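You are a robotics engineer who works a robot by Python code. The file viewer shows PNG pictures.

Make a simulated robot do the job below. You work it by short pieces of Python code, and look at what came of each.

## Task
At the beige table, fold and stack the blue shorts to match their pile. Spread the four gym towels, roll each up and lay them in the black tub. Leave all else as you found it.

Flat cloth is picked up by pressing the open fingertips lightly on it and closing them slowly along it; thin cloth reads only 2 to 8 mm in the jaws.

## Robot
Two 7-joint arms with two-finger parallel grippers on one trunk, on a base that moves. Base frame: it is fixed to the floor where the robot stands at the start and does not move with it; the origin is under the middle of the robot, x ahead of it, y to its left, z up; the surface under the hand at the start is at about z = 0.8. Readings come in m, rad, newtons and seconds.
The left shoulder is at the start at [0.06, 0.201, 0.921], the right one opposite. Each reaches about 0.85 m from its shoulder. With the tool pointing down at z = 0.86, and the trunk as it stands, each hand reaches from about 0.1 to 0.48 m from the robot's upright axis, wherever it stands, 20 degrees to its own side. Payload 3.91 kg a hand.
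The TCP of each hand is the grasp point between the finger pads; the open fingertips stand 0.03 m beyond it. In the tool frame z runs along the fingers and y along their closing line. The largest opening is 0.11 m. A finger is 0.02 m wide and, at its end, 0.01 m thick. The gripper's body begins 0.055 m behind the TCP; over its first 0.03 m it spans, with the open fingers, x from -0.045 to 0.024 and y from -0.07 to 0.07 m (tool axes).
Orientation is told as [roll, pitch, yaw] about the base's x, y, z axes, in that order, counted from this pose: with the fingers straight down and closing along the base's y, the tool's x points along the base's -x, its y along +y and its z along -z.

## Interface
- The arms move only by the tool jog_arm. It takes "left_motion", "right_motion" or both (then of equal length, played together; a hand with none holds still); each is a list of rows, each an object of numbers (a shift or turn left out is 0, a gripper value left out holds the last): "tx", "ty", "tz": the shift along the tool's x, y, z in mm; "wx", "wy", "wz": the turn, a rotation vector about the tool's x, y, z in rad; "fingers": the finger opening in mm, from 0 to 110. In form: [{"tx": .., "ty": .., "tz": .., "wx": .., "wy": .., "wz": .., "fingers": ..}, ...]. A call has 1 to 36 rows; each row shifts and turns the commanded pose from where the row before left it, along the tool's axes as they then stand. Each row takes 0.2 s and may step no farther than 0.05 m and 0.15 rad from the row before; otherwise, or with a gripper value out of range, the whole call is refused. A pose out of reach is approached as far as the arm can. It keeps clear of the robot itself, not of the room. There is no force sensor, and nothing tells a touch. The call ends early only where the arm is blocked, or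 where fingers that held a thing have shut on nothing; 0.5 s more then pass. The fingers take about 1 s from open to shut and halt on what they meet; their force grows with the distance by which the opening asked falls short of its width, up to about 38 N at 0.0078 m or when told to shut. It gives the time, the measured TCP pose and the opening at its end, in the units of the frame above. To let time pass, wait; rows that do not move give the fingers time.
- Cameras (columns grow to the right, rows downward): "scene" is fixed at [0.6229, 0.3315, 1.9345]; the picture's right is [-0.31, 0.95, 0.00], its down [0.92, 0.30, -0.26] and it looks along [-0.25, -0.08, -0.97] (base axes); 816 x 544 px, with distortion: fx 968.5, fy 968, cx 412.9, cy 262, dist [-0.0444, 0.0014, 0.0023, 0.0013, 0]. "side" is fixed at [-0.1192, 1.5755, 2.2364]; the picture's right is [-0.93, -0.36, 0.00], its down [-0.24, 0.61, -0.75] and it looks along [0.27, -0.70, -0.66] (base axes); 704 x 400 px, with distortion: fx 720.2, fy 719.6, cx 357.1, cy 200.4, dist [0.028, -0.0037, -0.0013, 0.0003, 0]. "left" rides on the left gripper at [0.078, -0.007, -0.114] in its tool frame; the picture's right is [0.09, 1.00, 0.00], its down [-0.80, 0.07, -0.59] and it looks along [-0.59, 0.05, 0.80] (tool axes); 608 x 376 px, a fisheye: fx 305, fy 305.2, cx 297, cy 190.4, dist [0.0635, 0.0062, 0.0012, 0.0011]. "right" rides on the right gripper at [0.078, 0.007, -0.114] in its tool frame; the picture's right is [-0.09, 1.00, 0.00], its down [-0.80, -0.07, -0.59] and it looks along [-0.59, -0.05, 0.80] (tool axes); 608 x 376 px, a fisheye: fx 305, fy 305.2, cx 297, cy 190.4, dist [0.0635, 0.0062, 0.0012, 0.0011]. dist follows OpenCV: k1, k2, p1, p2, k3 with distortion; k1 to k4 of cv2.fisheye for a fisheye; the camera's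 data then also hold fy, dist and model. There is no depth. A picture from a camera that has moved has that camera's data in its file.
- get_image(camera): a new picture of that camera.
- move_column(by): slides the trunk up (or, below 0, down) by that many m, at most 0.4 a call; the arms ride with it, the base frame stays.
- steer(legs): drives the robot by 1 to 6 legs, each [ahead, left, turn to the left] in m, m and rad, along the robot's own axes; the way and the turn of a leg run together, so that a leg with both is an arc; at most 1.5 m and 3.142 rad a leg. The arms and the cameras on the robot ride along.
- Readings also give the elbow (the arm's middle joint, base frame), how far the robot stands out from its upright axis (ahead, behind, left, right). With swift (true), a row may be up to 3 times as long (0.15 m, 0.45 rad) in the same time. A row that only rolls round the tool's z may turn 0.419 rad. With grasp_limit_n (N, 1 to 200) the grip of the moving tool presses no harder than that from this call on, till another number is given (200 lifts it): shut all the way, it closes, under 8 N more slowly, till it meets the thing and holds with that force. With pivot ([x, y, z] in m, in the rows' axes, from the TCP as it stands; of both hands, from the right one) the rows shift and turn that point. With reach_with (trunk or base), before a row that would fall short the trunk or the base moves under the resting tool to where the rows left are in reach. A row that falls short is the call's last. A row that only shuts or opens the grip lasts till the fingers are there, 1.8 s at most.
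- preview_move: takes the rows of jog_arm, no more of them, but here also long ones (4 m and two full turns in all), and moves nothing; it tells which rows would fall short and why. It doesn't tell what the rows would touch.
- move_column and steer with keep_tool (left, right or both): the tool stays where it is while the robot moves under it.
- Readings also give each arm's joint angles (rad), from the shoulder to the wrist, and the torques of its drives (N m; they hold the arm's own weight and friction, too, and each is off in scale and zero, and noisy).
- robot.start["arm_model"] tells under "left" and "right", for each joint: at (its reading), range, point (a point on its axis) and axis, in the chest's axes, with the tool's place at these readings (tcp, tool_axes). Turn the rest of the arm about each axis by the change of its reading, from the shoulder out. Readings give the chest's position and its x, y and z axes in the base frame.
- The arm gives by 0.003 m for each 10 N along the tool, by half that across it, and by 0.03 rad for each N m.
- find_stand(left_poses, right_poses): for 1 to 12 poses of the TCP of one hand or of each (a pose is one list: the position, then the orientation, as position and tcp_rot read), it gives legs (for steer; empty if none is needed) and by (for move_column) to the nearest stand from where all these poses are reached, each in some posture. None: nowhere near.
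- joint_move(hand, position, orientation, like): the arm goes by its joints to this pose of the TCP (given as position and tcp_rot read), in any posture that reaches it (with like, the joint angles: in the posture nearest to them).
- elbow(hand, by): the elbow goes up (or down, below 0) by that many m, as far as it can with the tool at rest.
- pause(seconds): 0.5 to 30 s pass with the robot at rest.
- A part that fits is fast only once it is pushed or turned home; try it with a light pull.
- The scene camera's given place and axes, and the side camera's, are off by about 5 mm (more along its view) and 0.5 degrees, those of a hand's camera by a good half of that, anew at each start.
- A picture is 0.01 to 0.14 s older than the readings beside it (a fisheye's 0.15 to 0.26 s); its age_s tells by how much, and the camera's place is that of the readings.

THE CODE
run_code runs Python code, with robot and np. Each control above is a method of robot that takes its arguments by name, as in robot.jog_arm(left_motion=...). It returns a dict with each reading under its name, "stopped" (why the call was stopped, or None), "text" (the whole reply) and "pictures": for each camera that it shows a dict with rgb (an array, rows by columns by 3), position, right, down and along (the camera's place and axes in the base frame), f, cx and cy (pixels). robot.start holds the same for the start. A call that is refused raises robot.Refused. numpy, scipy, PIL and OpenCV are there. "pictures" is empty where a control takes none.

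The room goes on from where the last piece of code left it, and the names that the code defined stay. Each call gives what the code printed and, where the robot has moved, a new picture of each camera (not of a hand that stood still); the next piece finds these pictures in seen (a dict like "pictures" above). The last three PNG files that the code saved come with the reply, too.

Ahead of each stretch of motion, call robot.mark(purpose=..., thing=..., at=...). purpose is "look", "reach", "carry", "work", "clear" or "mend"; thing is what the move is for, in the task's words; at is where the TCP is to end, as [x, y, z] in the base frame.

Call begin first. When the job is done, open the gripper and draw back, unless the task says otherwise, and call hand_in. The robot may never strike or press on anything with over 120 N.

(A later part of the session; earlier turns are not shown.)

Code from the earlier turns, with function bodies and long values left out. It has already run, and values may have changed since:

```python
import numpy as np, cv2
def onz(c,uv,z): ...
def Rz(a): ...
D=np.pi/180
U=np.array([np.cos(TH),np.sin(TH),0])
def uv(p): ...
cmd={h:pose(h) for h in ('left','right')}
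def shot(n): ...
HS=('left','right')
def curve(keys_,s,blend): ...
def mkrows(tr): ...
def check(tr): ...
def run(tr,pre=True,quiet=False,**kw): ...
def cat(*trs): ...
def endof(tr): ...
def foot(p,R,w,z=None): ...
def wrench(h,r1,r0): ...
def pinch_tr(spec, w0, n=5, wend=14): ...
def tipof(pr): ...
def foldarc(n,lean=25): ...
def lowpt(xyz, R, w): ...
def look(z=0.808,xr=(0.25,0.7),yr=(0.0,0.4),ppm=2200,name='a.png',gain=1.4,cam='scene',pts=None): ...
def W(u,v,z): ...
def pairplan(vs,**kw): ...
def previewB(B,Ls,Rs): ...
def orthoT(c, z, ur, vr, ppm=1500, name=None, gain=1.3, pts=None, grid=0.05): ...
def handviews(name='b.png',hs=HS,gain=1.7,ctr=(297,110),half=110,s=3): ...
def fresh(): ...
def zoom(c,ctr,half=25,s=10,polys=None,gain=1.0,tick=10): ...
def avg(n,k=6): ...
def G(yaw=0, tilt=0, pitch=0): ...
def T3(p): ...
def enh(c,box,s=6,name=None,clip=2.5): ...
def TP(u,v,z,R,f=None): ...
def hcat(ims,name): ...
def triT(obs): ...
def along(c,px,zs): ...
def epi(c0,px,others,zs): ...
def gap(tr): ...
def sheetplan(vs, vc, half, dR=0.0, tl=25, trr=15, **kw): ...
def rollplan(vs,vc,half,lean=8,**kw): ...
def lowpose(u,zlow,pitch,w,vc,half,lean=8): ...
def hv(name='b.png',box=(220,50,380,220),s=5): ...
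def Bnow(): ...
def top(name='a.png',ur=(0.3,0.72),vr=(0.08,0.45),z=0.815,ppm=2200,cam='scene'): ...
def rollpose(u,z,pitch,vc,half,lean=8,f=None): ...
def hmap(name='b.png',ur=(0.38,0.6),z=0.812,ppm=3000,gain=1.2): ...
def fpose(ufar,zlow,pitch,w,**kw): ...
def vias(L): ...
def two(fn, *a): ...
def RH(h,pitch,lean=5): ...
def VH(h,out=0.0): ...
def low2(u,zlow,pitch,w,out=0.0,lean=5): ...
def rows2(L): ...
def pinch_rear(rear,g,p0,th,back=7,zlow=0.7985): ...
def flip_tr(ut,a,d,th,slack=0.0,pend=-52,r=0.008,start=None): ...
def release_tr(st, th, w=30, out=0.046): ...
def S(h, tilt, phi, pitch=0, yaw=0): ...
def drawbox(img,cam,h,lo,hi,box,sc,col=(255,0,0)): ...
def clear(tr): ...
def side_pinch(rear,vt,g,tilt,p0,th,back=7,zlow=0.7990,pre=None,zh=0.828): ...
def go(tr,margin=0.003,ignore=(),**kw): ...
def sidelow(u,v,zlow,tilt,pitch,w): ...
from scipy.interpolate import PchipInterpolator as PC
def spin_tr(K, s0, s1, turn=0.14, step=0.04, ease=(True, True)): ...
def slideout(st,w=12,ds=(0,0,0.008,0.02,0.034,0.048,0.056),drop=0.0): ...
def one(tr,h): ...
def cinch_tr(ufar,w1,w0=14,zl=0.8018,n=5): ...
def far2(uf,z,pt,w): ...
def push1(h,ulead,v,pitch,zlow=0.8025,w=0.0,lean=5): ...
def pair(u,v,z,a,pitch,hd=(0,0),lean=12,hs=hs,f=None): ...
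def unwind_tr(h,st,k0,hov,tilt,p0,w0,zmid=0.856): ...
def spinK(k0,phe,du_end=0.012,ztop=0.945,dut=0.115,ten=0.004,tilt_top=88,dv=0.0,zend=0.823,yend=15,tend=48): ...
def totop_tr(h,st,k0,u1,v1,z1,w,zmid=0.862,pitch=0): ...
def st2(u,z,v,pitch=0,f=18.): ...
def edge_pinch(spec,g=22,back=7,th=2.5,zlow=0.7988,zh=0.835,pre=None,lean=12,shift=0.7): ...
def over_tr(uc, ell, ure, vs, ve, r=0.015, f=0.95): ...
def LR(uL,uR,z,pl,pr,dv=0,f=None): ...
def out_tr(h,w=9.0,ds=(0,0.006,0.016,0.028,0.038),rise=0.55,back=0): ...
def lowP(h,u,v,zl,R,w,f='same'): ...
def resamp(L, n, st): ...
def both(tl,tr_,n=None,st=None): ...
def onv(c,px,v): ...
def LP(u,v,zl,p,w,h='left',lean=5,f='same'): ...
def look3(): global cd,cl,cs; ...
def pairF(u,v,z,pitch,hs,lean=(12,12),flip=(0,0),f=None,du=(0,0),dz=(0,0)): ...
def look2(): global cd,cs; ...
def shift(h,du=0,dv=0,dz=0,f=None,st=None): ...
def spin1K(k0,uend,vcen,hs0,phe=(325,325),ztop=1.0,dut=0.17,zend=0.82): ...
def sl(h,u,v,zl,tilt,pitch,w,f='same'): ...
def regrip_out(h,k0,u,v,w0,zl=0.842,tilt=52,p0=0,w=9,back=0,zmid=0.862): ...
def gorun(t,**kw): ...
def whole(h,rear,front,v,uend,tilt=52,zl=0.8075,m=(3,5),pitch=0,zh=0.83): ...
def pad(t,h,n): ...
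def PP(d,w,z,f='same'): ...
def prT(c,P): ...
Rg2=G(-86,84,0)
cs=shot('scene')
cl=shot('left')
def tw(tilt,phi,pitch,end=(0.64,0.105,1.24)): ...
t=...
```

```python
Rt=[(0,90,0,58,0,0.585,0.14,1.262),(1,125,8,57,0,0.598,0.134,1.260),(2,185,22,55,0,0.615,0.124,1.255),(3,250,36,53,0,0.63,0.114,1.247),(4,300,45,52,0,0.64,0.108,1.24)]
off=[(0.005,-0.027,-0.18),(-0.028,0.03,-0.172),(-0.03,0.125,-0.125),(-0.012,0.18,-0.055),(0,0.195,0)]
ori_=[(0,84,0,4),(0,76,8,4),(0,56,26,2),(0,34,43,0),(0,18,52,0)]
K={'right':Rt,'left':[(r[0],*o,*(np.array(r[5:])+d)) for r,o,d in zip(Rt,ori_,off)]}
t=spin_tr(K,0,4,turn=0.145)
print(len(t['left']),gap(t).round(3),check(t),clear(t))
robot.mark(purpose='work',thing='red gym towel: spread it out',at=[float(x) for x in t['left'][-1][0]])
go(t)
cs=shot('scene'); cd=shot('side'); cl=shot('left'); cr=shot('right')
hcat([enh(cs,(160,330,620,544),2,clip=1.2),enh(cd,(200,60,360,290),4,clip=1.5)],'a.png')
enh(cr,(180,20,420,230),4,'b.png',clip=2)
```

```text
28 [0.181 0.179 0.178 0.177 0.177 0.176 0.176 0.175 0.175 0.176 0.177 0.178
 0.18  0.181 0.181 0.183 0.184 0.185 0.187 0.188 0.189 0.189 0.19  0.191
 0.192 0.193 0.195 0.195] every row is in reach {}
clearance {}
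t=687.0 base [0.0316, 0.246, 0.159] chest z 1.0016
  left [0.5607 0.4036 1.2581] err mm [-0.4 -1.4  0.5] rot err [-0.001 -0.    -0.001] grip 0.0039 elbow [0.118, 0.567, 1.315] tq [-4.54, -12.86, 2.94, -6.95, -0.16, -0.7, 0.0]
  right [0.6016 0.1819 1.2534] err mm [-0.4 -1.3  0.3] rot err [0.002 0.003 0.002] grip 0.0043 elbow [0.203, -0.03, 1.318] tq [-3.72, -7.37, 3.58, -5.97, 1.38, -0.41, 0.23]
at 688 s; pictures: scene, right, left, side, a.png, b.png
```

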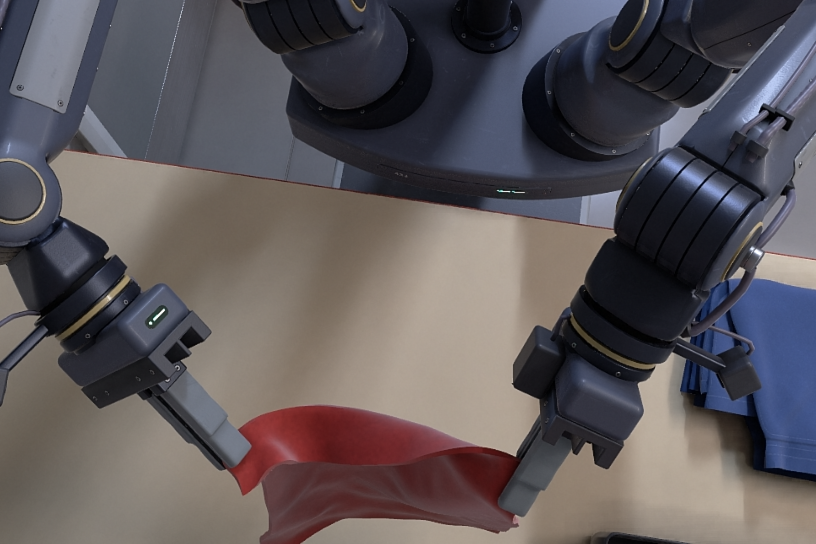

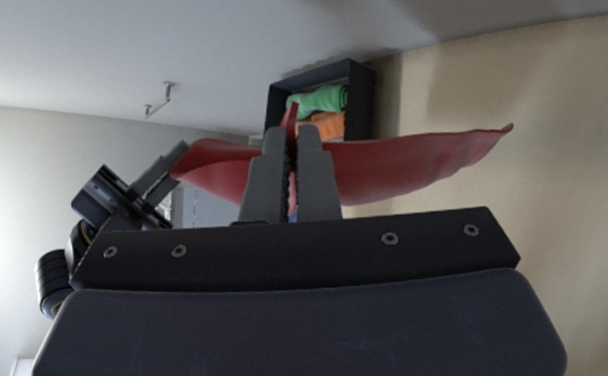

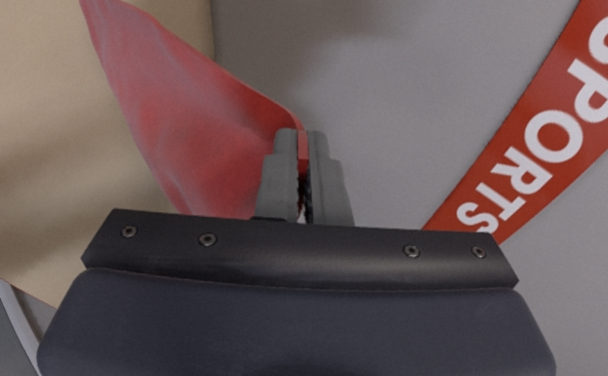

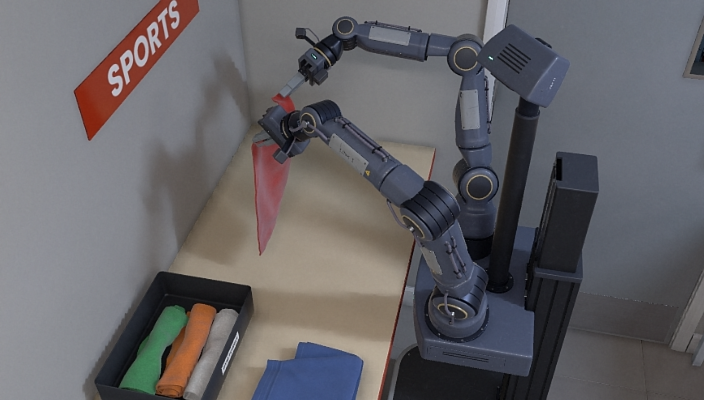

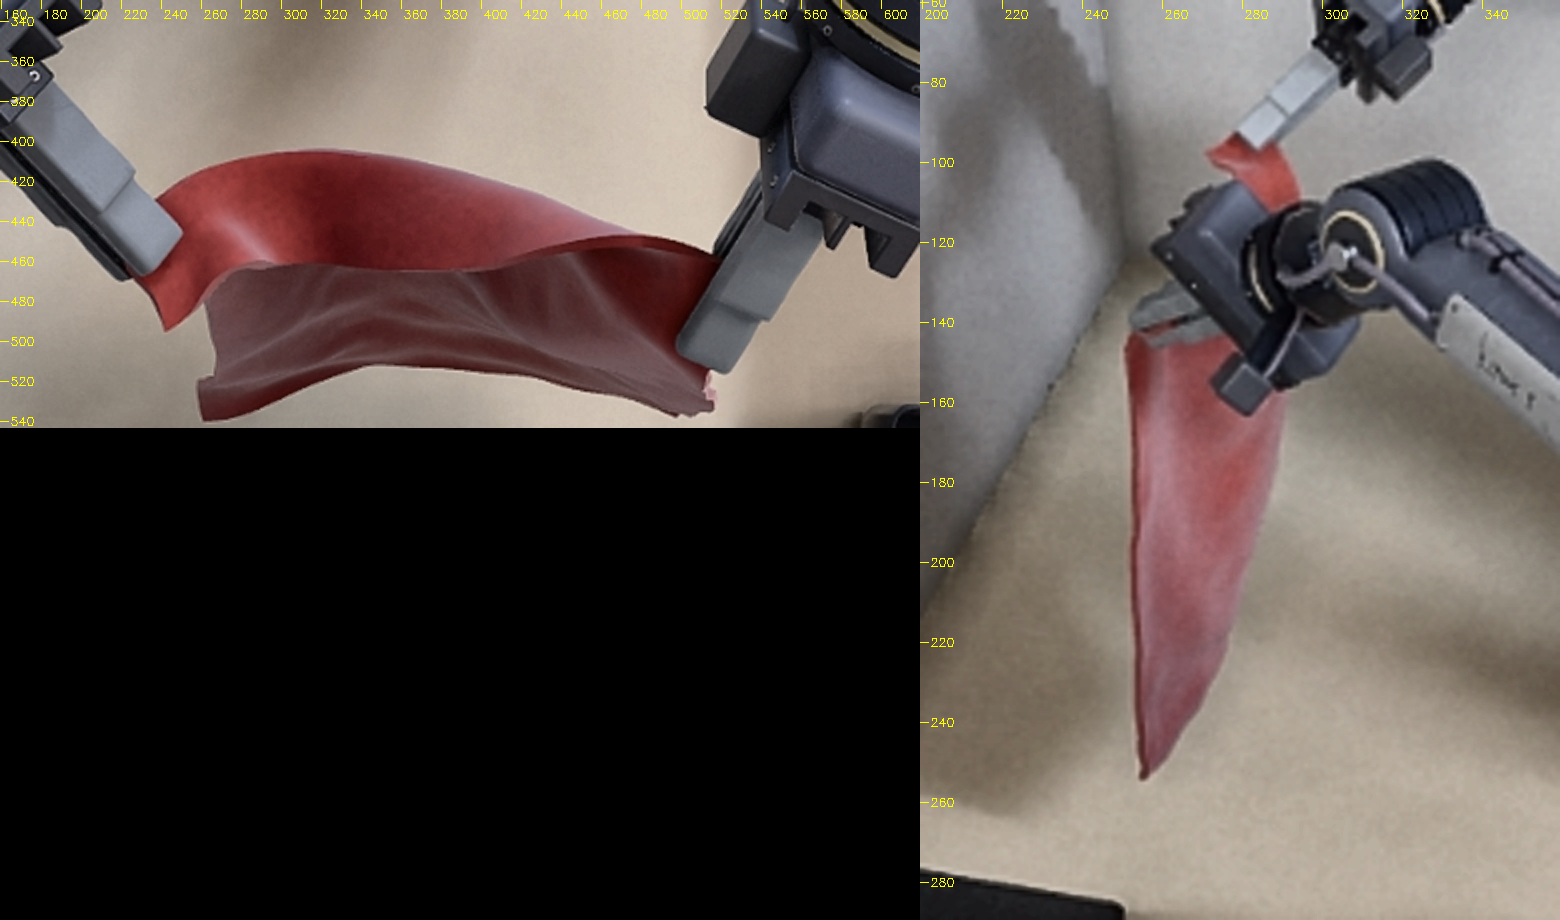

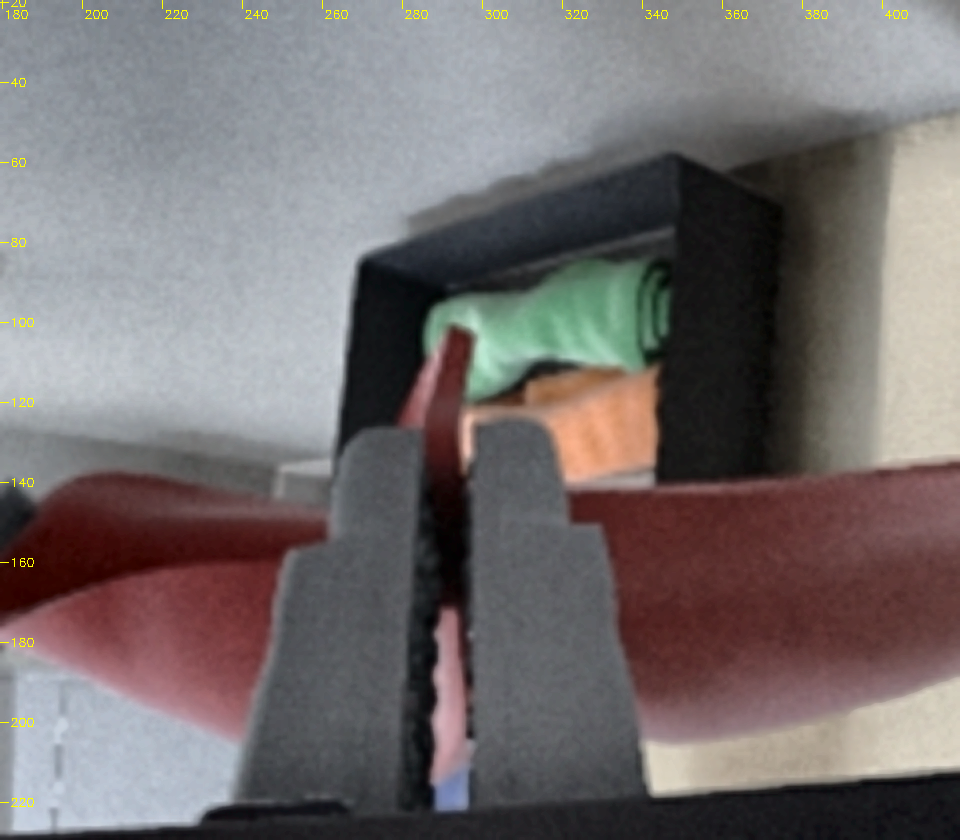

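```python
K={'right':[(0,300,45,52,0,0.64,0.108,1.24),(1,240,35,54,0,0.725,0.095,1.234),(1.5,218,33,54,0,0.760,0.094,1.212),(2,202,36,50,0,0.742,0.094,1.15),(3,160,46,30,-5,0.565,0.094,0.977),(4,112,50,10,-18,0.432,0.094,0.853),(5,95,50,0,-24,0.378,0.094,0.822)],
   'left':[(0,0,18,52,0,0.64,0.303,1.24),(1,0,14,52,0,0.725,0.315,1.234),(1.5,0,12,52,0,0.760,0.316,1.212),(2,0,12,47,0,0.738,0.316,1.15),(3,0,12,28,0,0.56,0.316,0.975),(4,0,12,13,0,0.425,0.316,0.848),(5,0,12,8,0,0.370,0.316,0.813)]}
t=spin_tr(K,0,5,turn=0.145,step=0.03)
print(len(t['left']),gap(t).round(3),check(t),clear(t))
```

```text
30 [0.197 0.201 0.205 0.209 0.213 0.216 0.218 0.22  0.221 0.222 0.222 0.222
 0.222 0.222 0.222 0.222 0.222 0.222 0.222 0.222 0.222 0.222 0.222 0.222
 0.222 0.222 0.222 0.222 0.222 0.222] every row is in reach {('right', 'table'): (0.027, 29)}
at 690 s; pictures: scene, side
```

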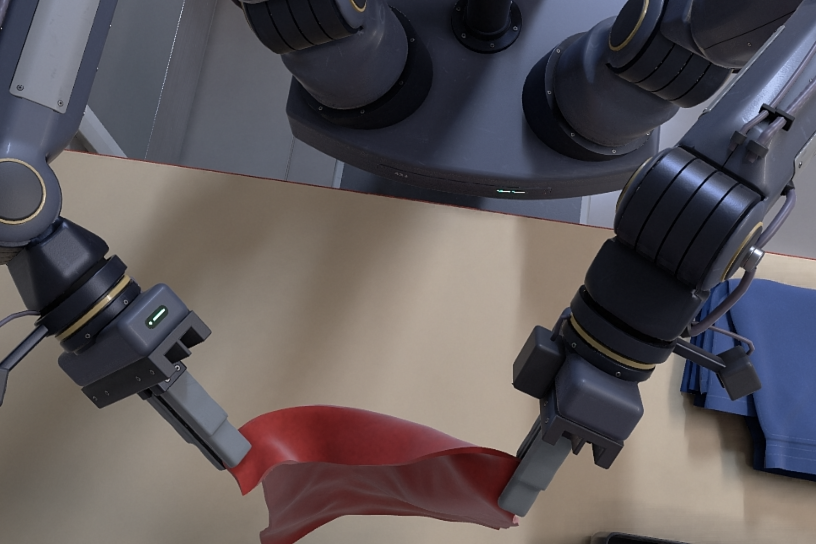

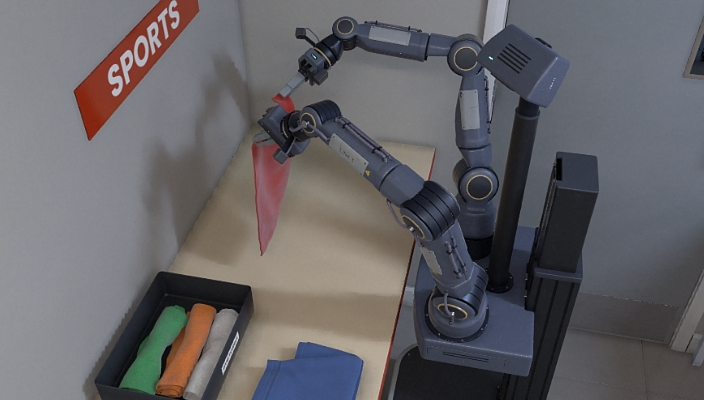

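```python
K['right']=[r if i==0 else r[:6]+(0.098,)+r[7:] for i,r in enumerate(K['right'])]
t=spin_tr(K,0,3.3,turn=0.145,step=0.03)
robot.mark(purpose='work',thing='red gym towel: spread it out',at=[float(x) for x in t['left'][-1][0]])
go(t)
cs=shot('scene'); cd=shot('side'); cr=shot('right')
hcat([enh(cs,(160,230,620,544),2,clip=1.2),enh(cd,(200,100,400,290),4,clip=1.5)],'a.png')
```

```text
clearance {}
t=694.9 base [0.0316, 0.246, 0.159] chest z 1.0012
  left [0.4466 0.3927 0.9569] err mm [ 1.4 -4.1  0.5] rot err [-0.002 -0.007 -0.006] grip 0.0038 elbow [0.1401, 0.567, 1.31] tq [-0.38, -13.56, -0.43, -5.41, -0.72, 0.91, 0.04]
  right [0.495  0.1577 0.9502] err mm [-1.   3.3 -0.4] rot err [ 0.017 -0.004  0.004] grip 0.0043 elbow [0.261, -0.076, 1.28] tq [0.11, -12.02, -0.15, -4.93, -0.73, -1.02, -0.08]
at 695 s; pictures: scene, right, left, side, a.png
```

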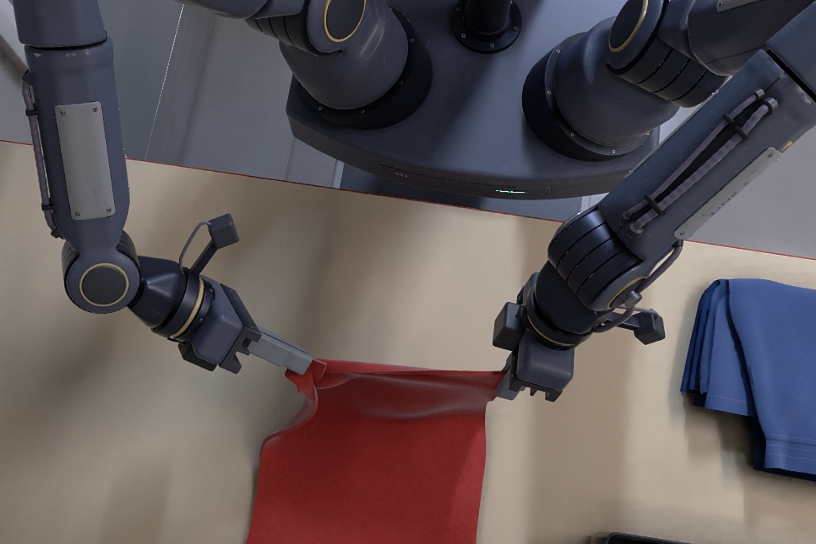

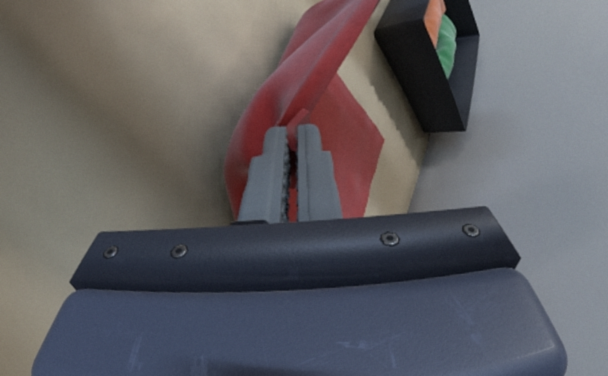

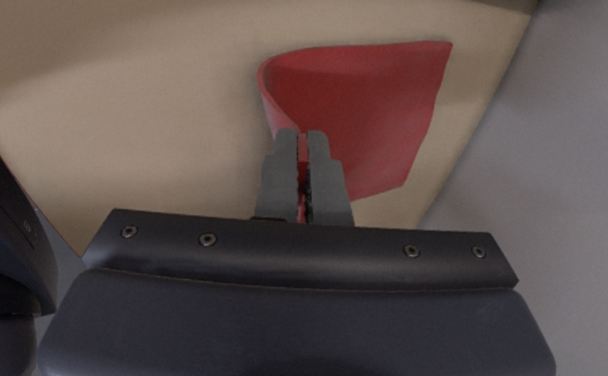

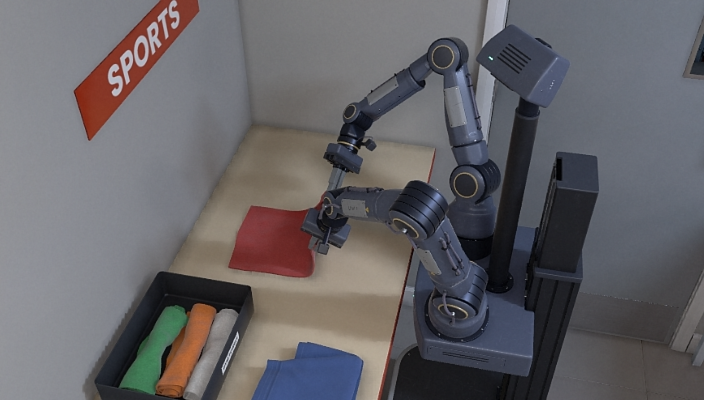

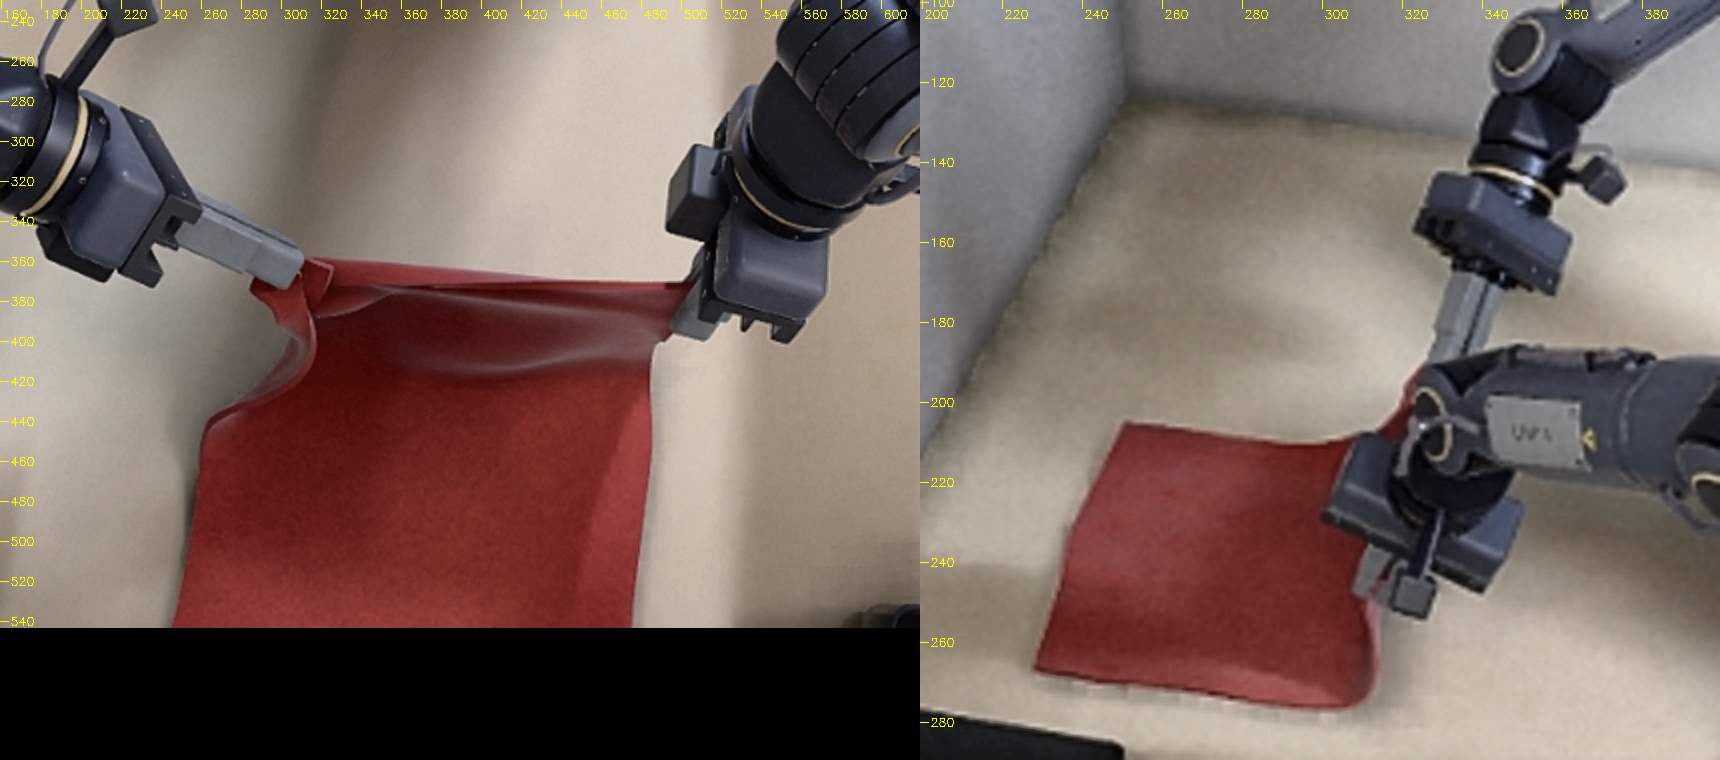

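```python
cs=avg('scene',3); cr=avg('right',3)
hcat([enh(cs,(250,330,380,450),7,clip=2),enh(cr,(210,20,390,230),4,clip=2)],'a.png')
print({h:T3(tipof(cmd[h])) for h in HS})
print([T3(onz(cd,q,0.803)).round(3) for q in [(251,205),(228,266.5),(300,276)]],[T3(onz(cs,q,0.803)).round(3) for q in [(246,542),(259,460),(476,542)]])
```

```text
{'left': array([0.5132, 0.316 , 0.9294]), 'right': array([0.5188, 0.098 , 0.9321])}
[array([0.779, 0.058, 0.803]), array([0.759, 0.314, 0.803]), array([0.557, 0.306, 0.803])] [array([0.71 , 0.056, 0.803]), array([0.619, 0.053, 0.803]), array([0.671, 0.311, 0.803])]
at 695 s; pictures: a.png
```

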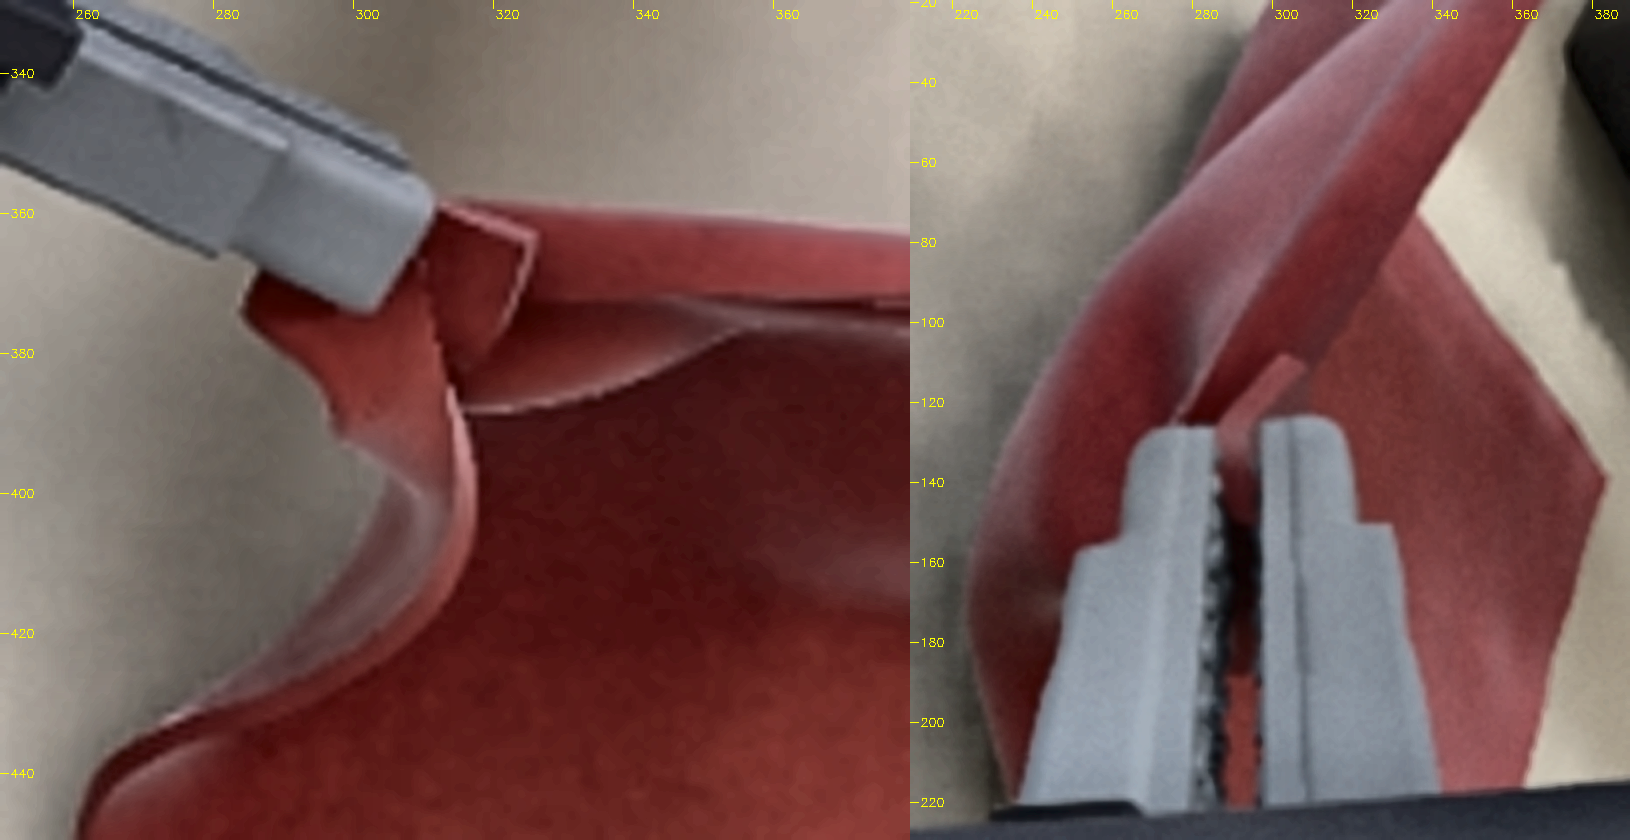

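```python
F=PC(np.array(K['right'])[:,0],np.array(K['right'])[:,1:])(3.3); FL_=PC(np.array(K['left'])[:,0],np.array(K['left'])[:,1:])(3.3)
print(F,FL_)
K2={'right':[(0,*F),(0.25,135,49,18,-13,0.502,0.097,0.917),(1,108,52,6,-32,0.428,0.086,0.857),(2,92,54,0,-45,0.372,0.076,0.827)],
    'left':[(0,*FL_),(0.25,0,12,21,0,0.497,0.303,0.914),(1,0,12,13,0,0.424,0.298,0.848),(2,0,12,8,0,0.368,0.296,0.813)]}
t=spin_tr(K2,0,2,turn=0.125,step=0.025)
print(len(t['left']),gap(t).round(3),check(t),clear(t))
robot.mark(purpose='work',thing='red gym towel: spread it out',at=[float(x) for x in t['left'][-1][0]])
go(t)
cs=shot('scene'); cd=shot('side'); cr=shot('right')
hcat([enh(cs,(200,170,560,420),3,clip=1.2),enh(cr,(180,20,420,230),3,clip=1.5)],'a.png')
```

```text
[144.6282  47.704   23.58    -8.3524   0.5188   0.098    0.9321] [ 0.     12.     22.7681  0.      0.5132  0.316   0.9294]
12 [0.213 0.207 0.206 0.206 0.207 0.209 0.211 0.212 0.214 0.216 0.219 0.22 ] every row is in reach {('right', 'table'): (0.025, 11)}
clearance {('right', 'table'): (0.025, 11)}
t=698.3 base [0.0316, 0.246, 0.159] chest z 1.0012
  left [0.3124 0.3545 0.8426] err mm [ 0.2 -0.9  0.5] rot err [ 0.001 -0.     0.001] grip 0.0038 elbow [0.185, 0.533, 1.305] tq [-3.16, -9.64, 2.09, -3.4, 0.09, -0.05, 0.01]
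  right [0.3757 0.118  0.8447] err mm [ 0.5 -1.   0.1] rot err [-0.002  0.002  0.003] grip 0.0043 elbow [0.346, -0.088, 1.209] tq [-4.09, -11.69, 4.84, -1.57, 0.62, 0.91, -0.05]
at 699 s; pictures: scene, right, left, side, a.png
```

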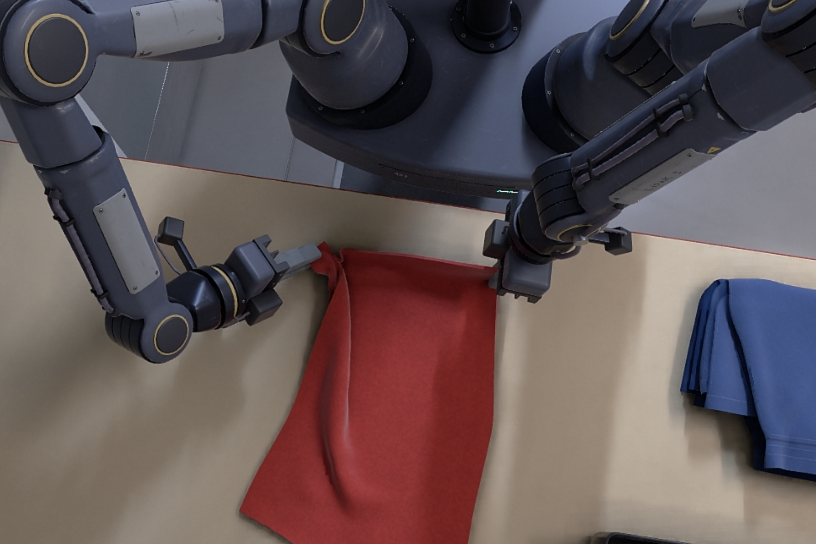

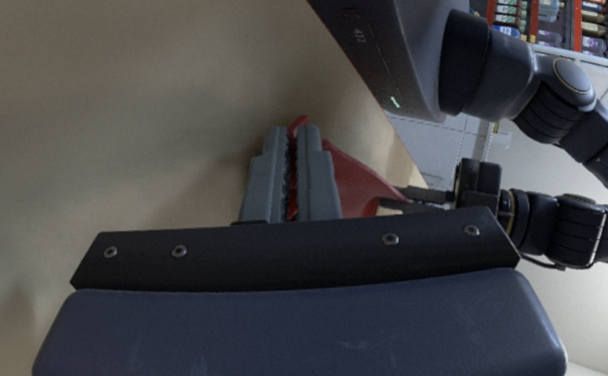

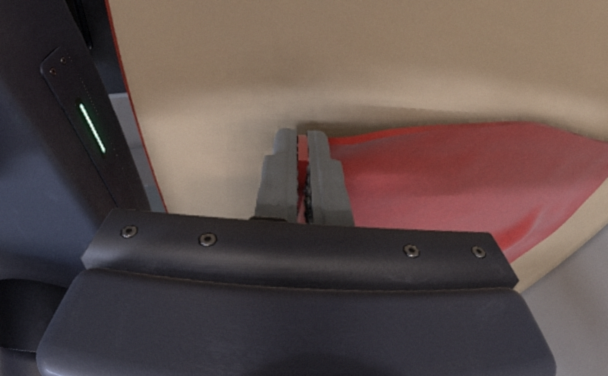

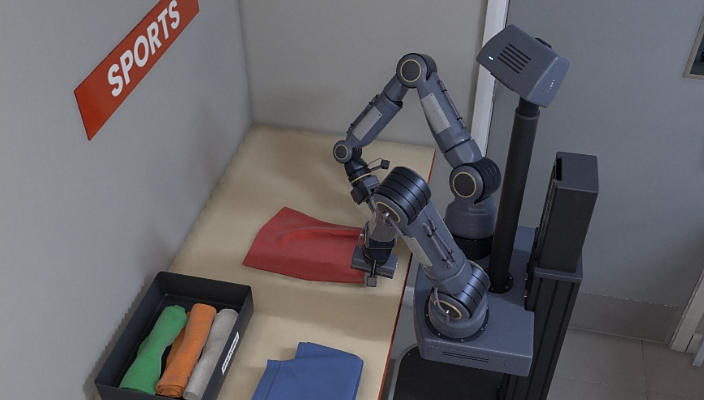

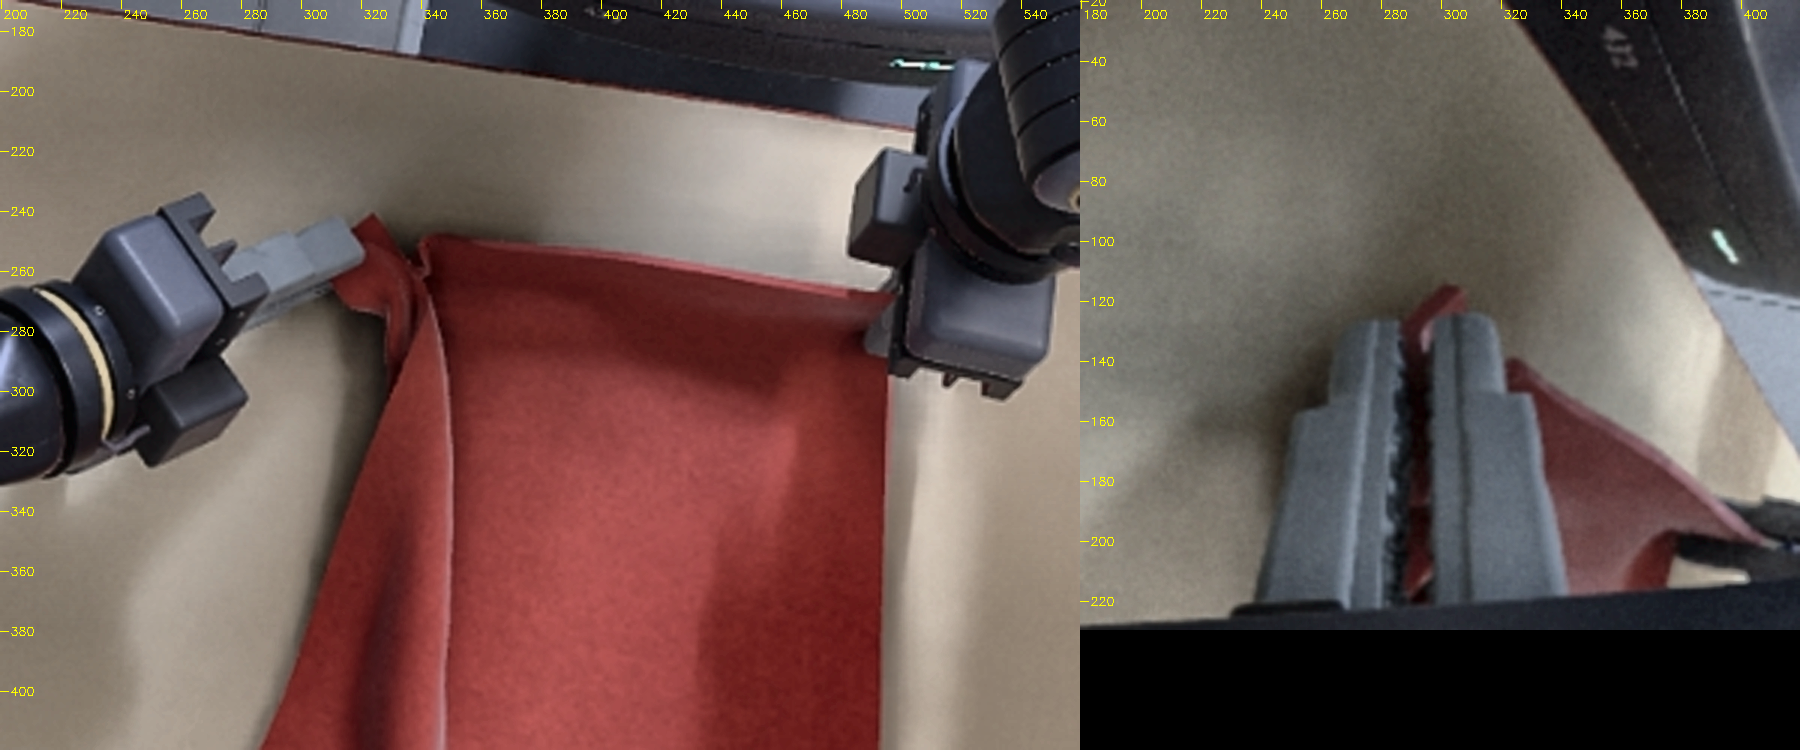

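```python
cs=avg('scene',6); cd=avg('side',6); cl=avg('left',3)
enh(cs,(295,230,375,320),12,'a.png',clip=3)
orthoT(cs,0.805,(0.3,0.78),(-0.02,0.38),1800,'b.png',gain=1.2)
```

```text
at 705 s; pictures: a.png, b.png
```

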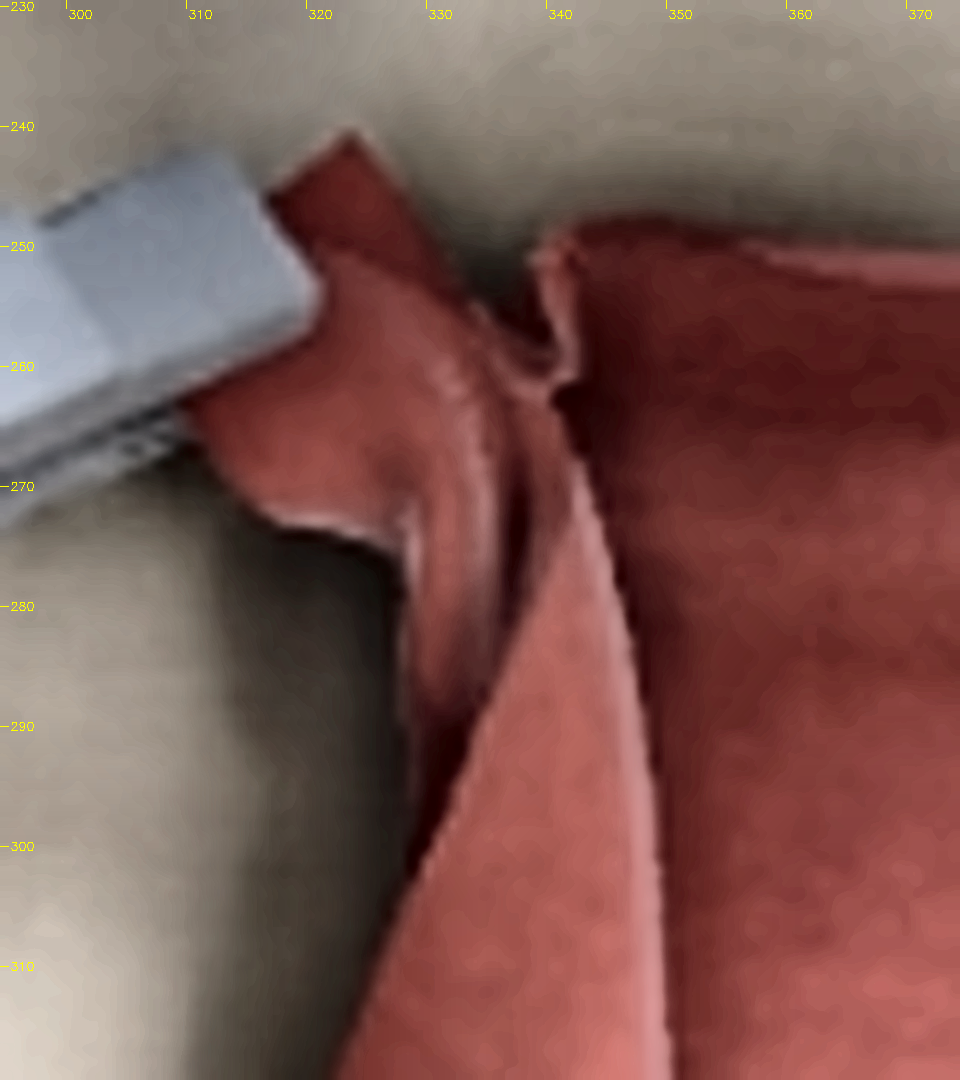

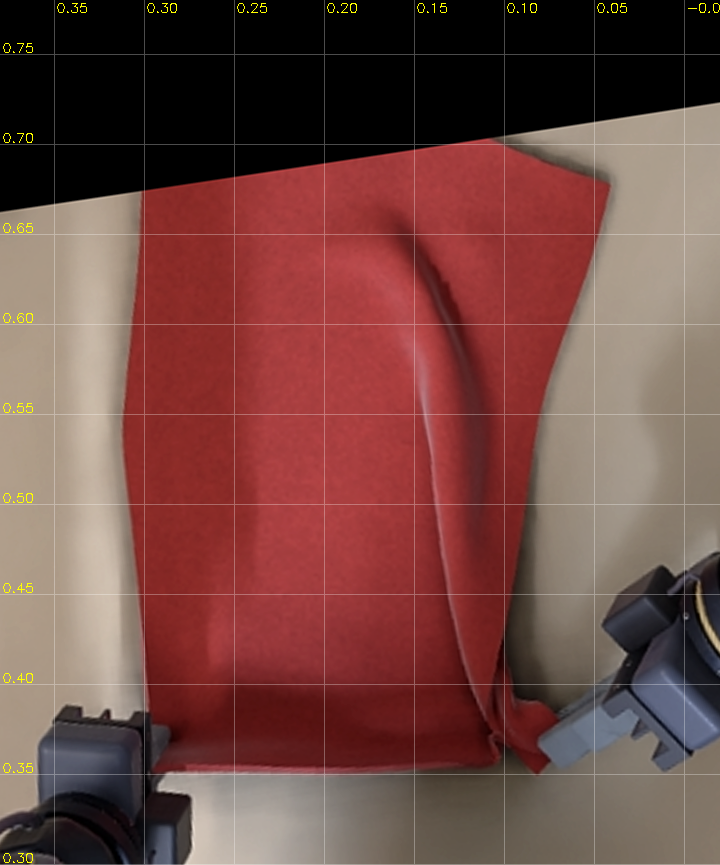

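```python
t={'right':[shift('right',dv=-0.005),shift('right',dv=-0.010),shift('right',du=-0.001,dv=-0.014)]}
robot.mark(purpose='mend',thing='red gym towel: caught fold at the right corner',at=[float(x) for x in t['right'][-1][0]])
go(t)
cs=avg('scene',4)
enh(cs,(285,225,375,320),11,'a.png',clip=3)
```

```text
clearance {('right', 'table'): (0.025, 0)}
t=706.2 base [0.0316, 0.246, 0.159] chest z 1.0012
  left [0.3122 0.3546 0.8422] err mm [ 0.  -0.8  0.1] rot err [ 0.001 -0.     0.   ] grip 0.0038 elbow [0.186, 0.533, 1.305] tq [-3.22, -9.64, 1.63, -2.92, -0.02, 0.01, 0.03]
  right [0.3764 0.1041 0.8448] err mm [ 0.  -0.9  0.2] rot err [-0.002  0.002  0.003] grip 0.0043 elbow [0.342, -0.093, 1.21] tq [-3.75, -12.72, 4.29, -2.06, 0.32, 1.11, -0.07]
at 706 s; pictures: scene, right, side, a.png
```

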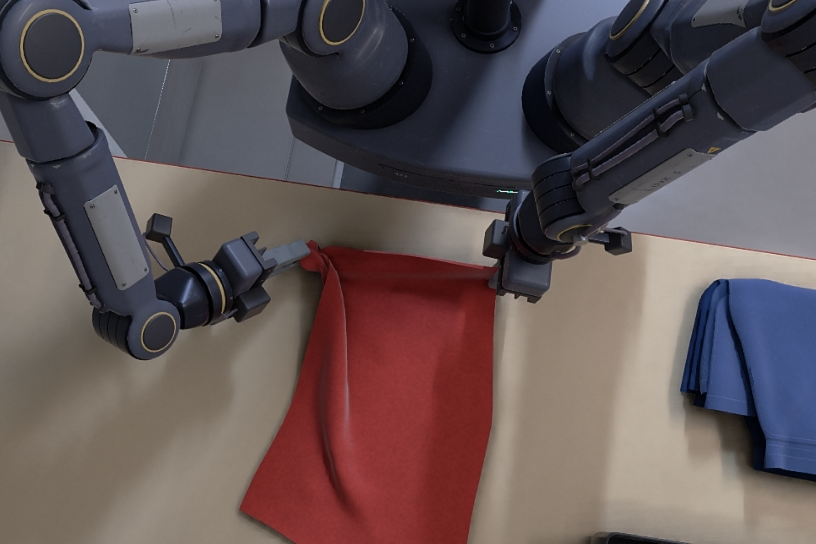

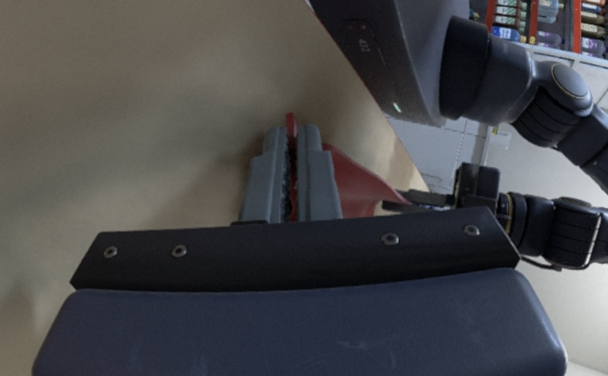

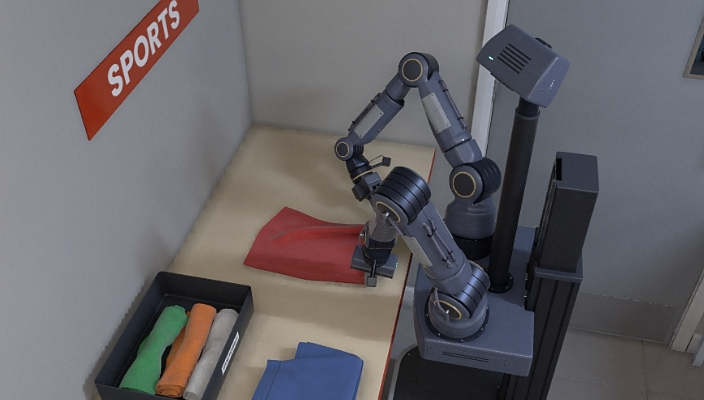

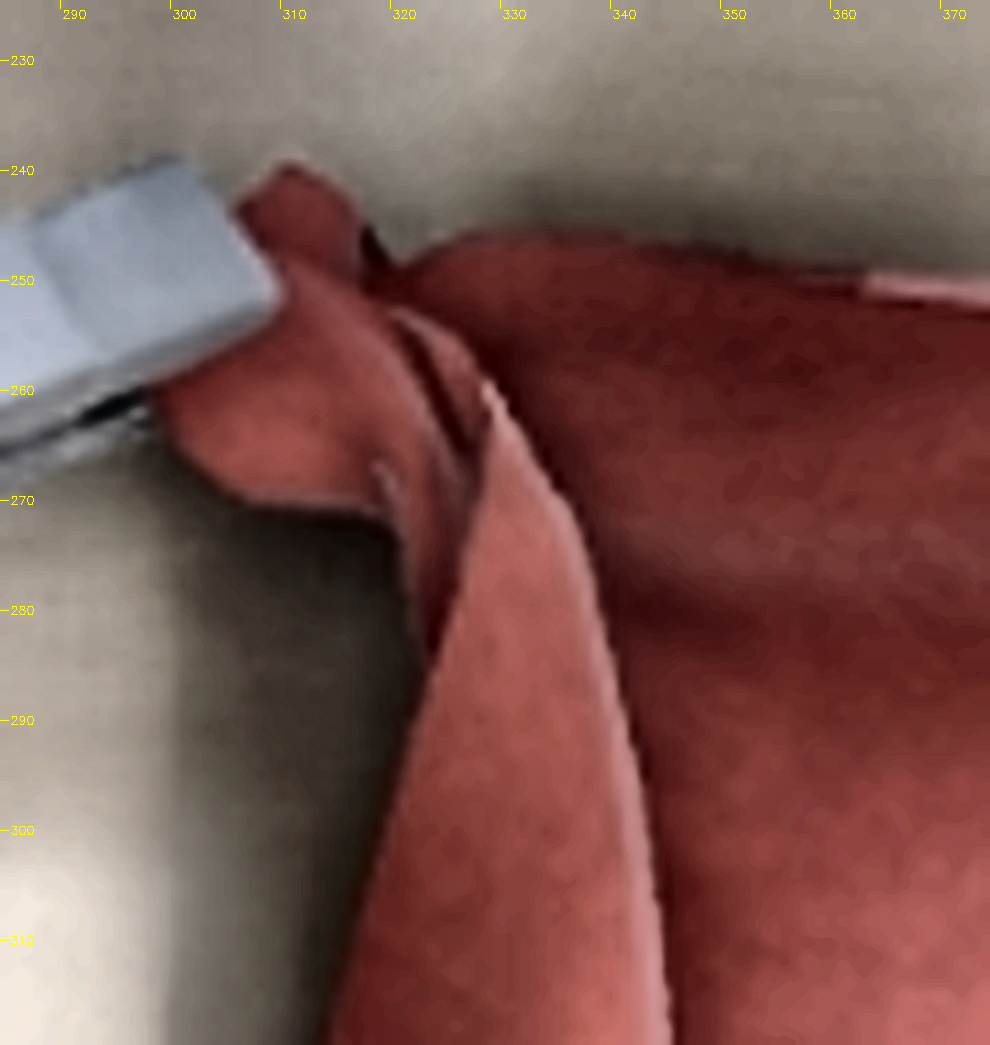

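```python
cd=shot('side')
print([T3(onz(cd,q,0.803)).round(3) for q in [(243.5,264),(286,207)]],T3(onz(cs,(239.5,511),0.804)).round(3),T3(onz(cs,(290,542),0.804)).round(3),T3(onz(cs,(270,455),0.804)).round(3))
c=T3(onz(cs,(239.5,511),0.804))[:2]; d=T3(onz(cs,(290,542),0.804))[:2]-c; d/=np.linalg.norm(d); n=np.array([-d[1],d[0]]); hd=-np.degrees(np.arctan2(d[0],d[1])); print(c,d,n,hd)
p,R=cmd['left']
t0={'left':[(p,R,31.),(p+np.array([0,0,0.003]),R,31.)]}
pre=[(p+np.array([0,0,0.03])-0.004*U,R,31.),TP(0.45,0.25,0.875,Rz(-6*D)@RH('left',4,20),29.)]
t1,t2=edge_pinch({'left':(c+0.010*d,n,hd,0)},g=22,back=7,th=3,lean=36,pre={'left':pre},zh=0.83)
t=cat(t0,t1); print(len(t['left']),check(cat(t,t2)),clear(cat(t,t2)))
```

```text
[array([0.721, 0.296, 0.803]), array([0.674, 0.044, 0.803])] [0.678 0.042 0.804] [0.703 0.105 0.804] [0.611 0.065 0.804]
[0.6779 0.042 ] [0.3657 0.9307] [-0.9307  0.3657] -21.453039360540192
16 every row is in reach {}
at 706 s; pictures: scene, side
```

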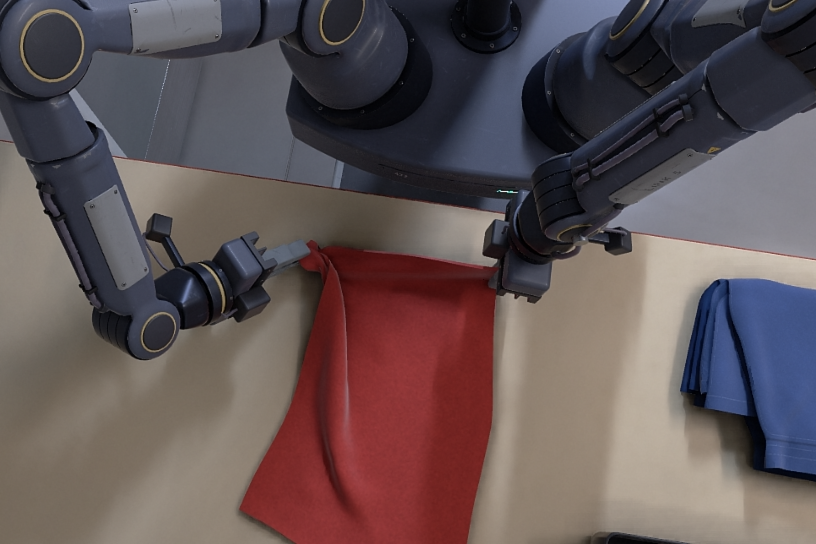

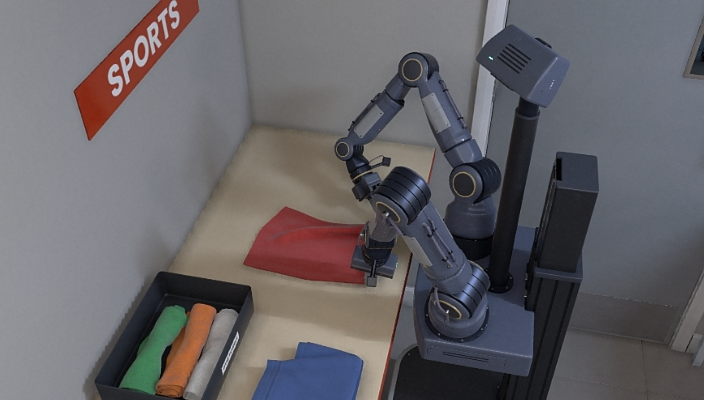

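```python
robot.mark(purpose='mend',thing='red gym towel: far right corner',at=[float(x) for x in t['left'][-1][0]])
go(t,quiet=True); gorun(t2)
cs=shot('scene'); cl=shot('left')
hcat([enh(cs,(180,200,560,544),2,clip=1.2),enh(cl,(200,40,400,230),4,clip=1.5)],'a.png')
```

```text
clearance {}
clearance {}
t=712.0 base [0.0317, 0.246, 0.159] chest z 1.0012
  left [0.6535 0.1763 0.8329] err mm [ 0.8 -1.8  2.9] rot err [-0.003 -0.005  0.003] grip 0.0042 elbow [0.393, 0.423, 1.038] tq [-7.9, -24.22, 1.31, -1.89, -0.1, 0.33, 0.05]
  right [0.3765 0.1035 0.8448] err mm [ 0.1 -1.5  0.2] rot err [-0.002  0.002  0.001] grip 0.0043 elbow [0.342, -0.093, 1.21] tq [-4.57, -12.45, 4.94, -1.58, 0.72, 0.97, 0.0]
at 712 s; pictures: scene, left, side, a.png
```

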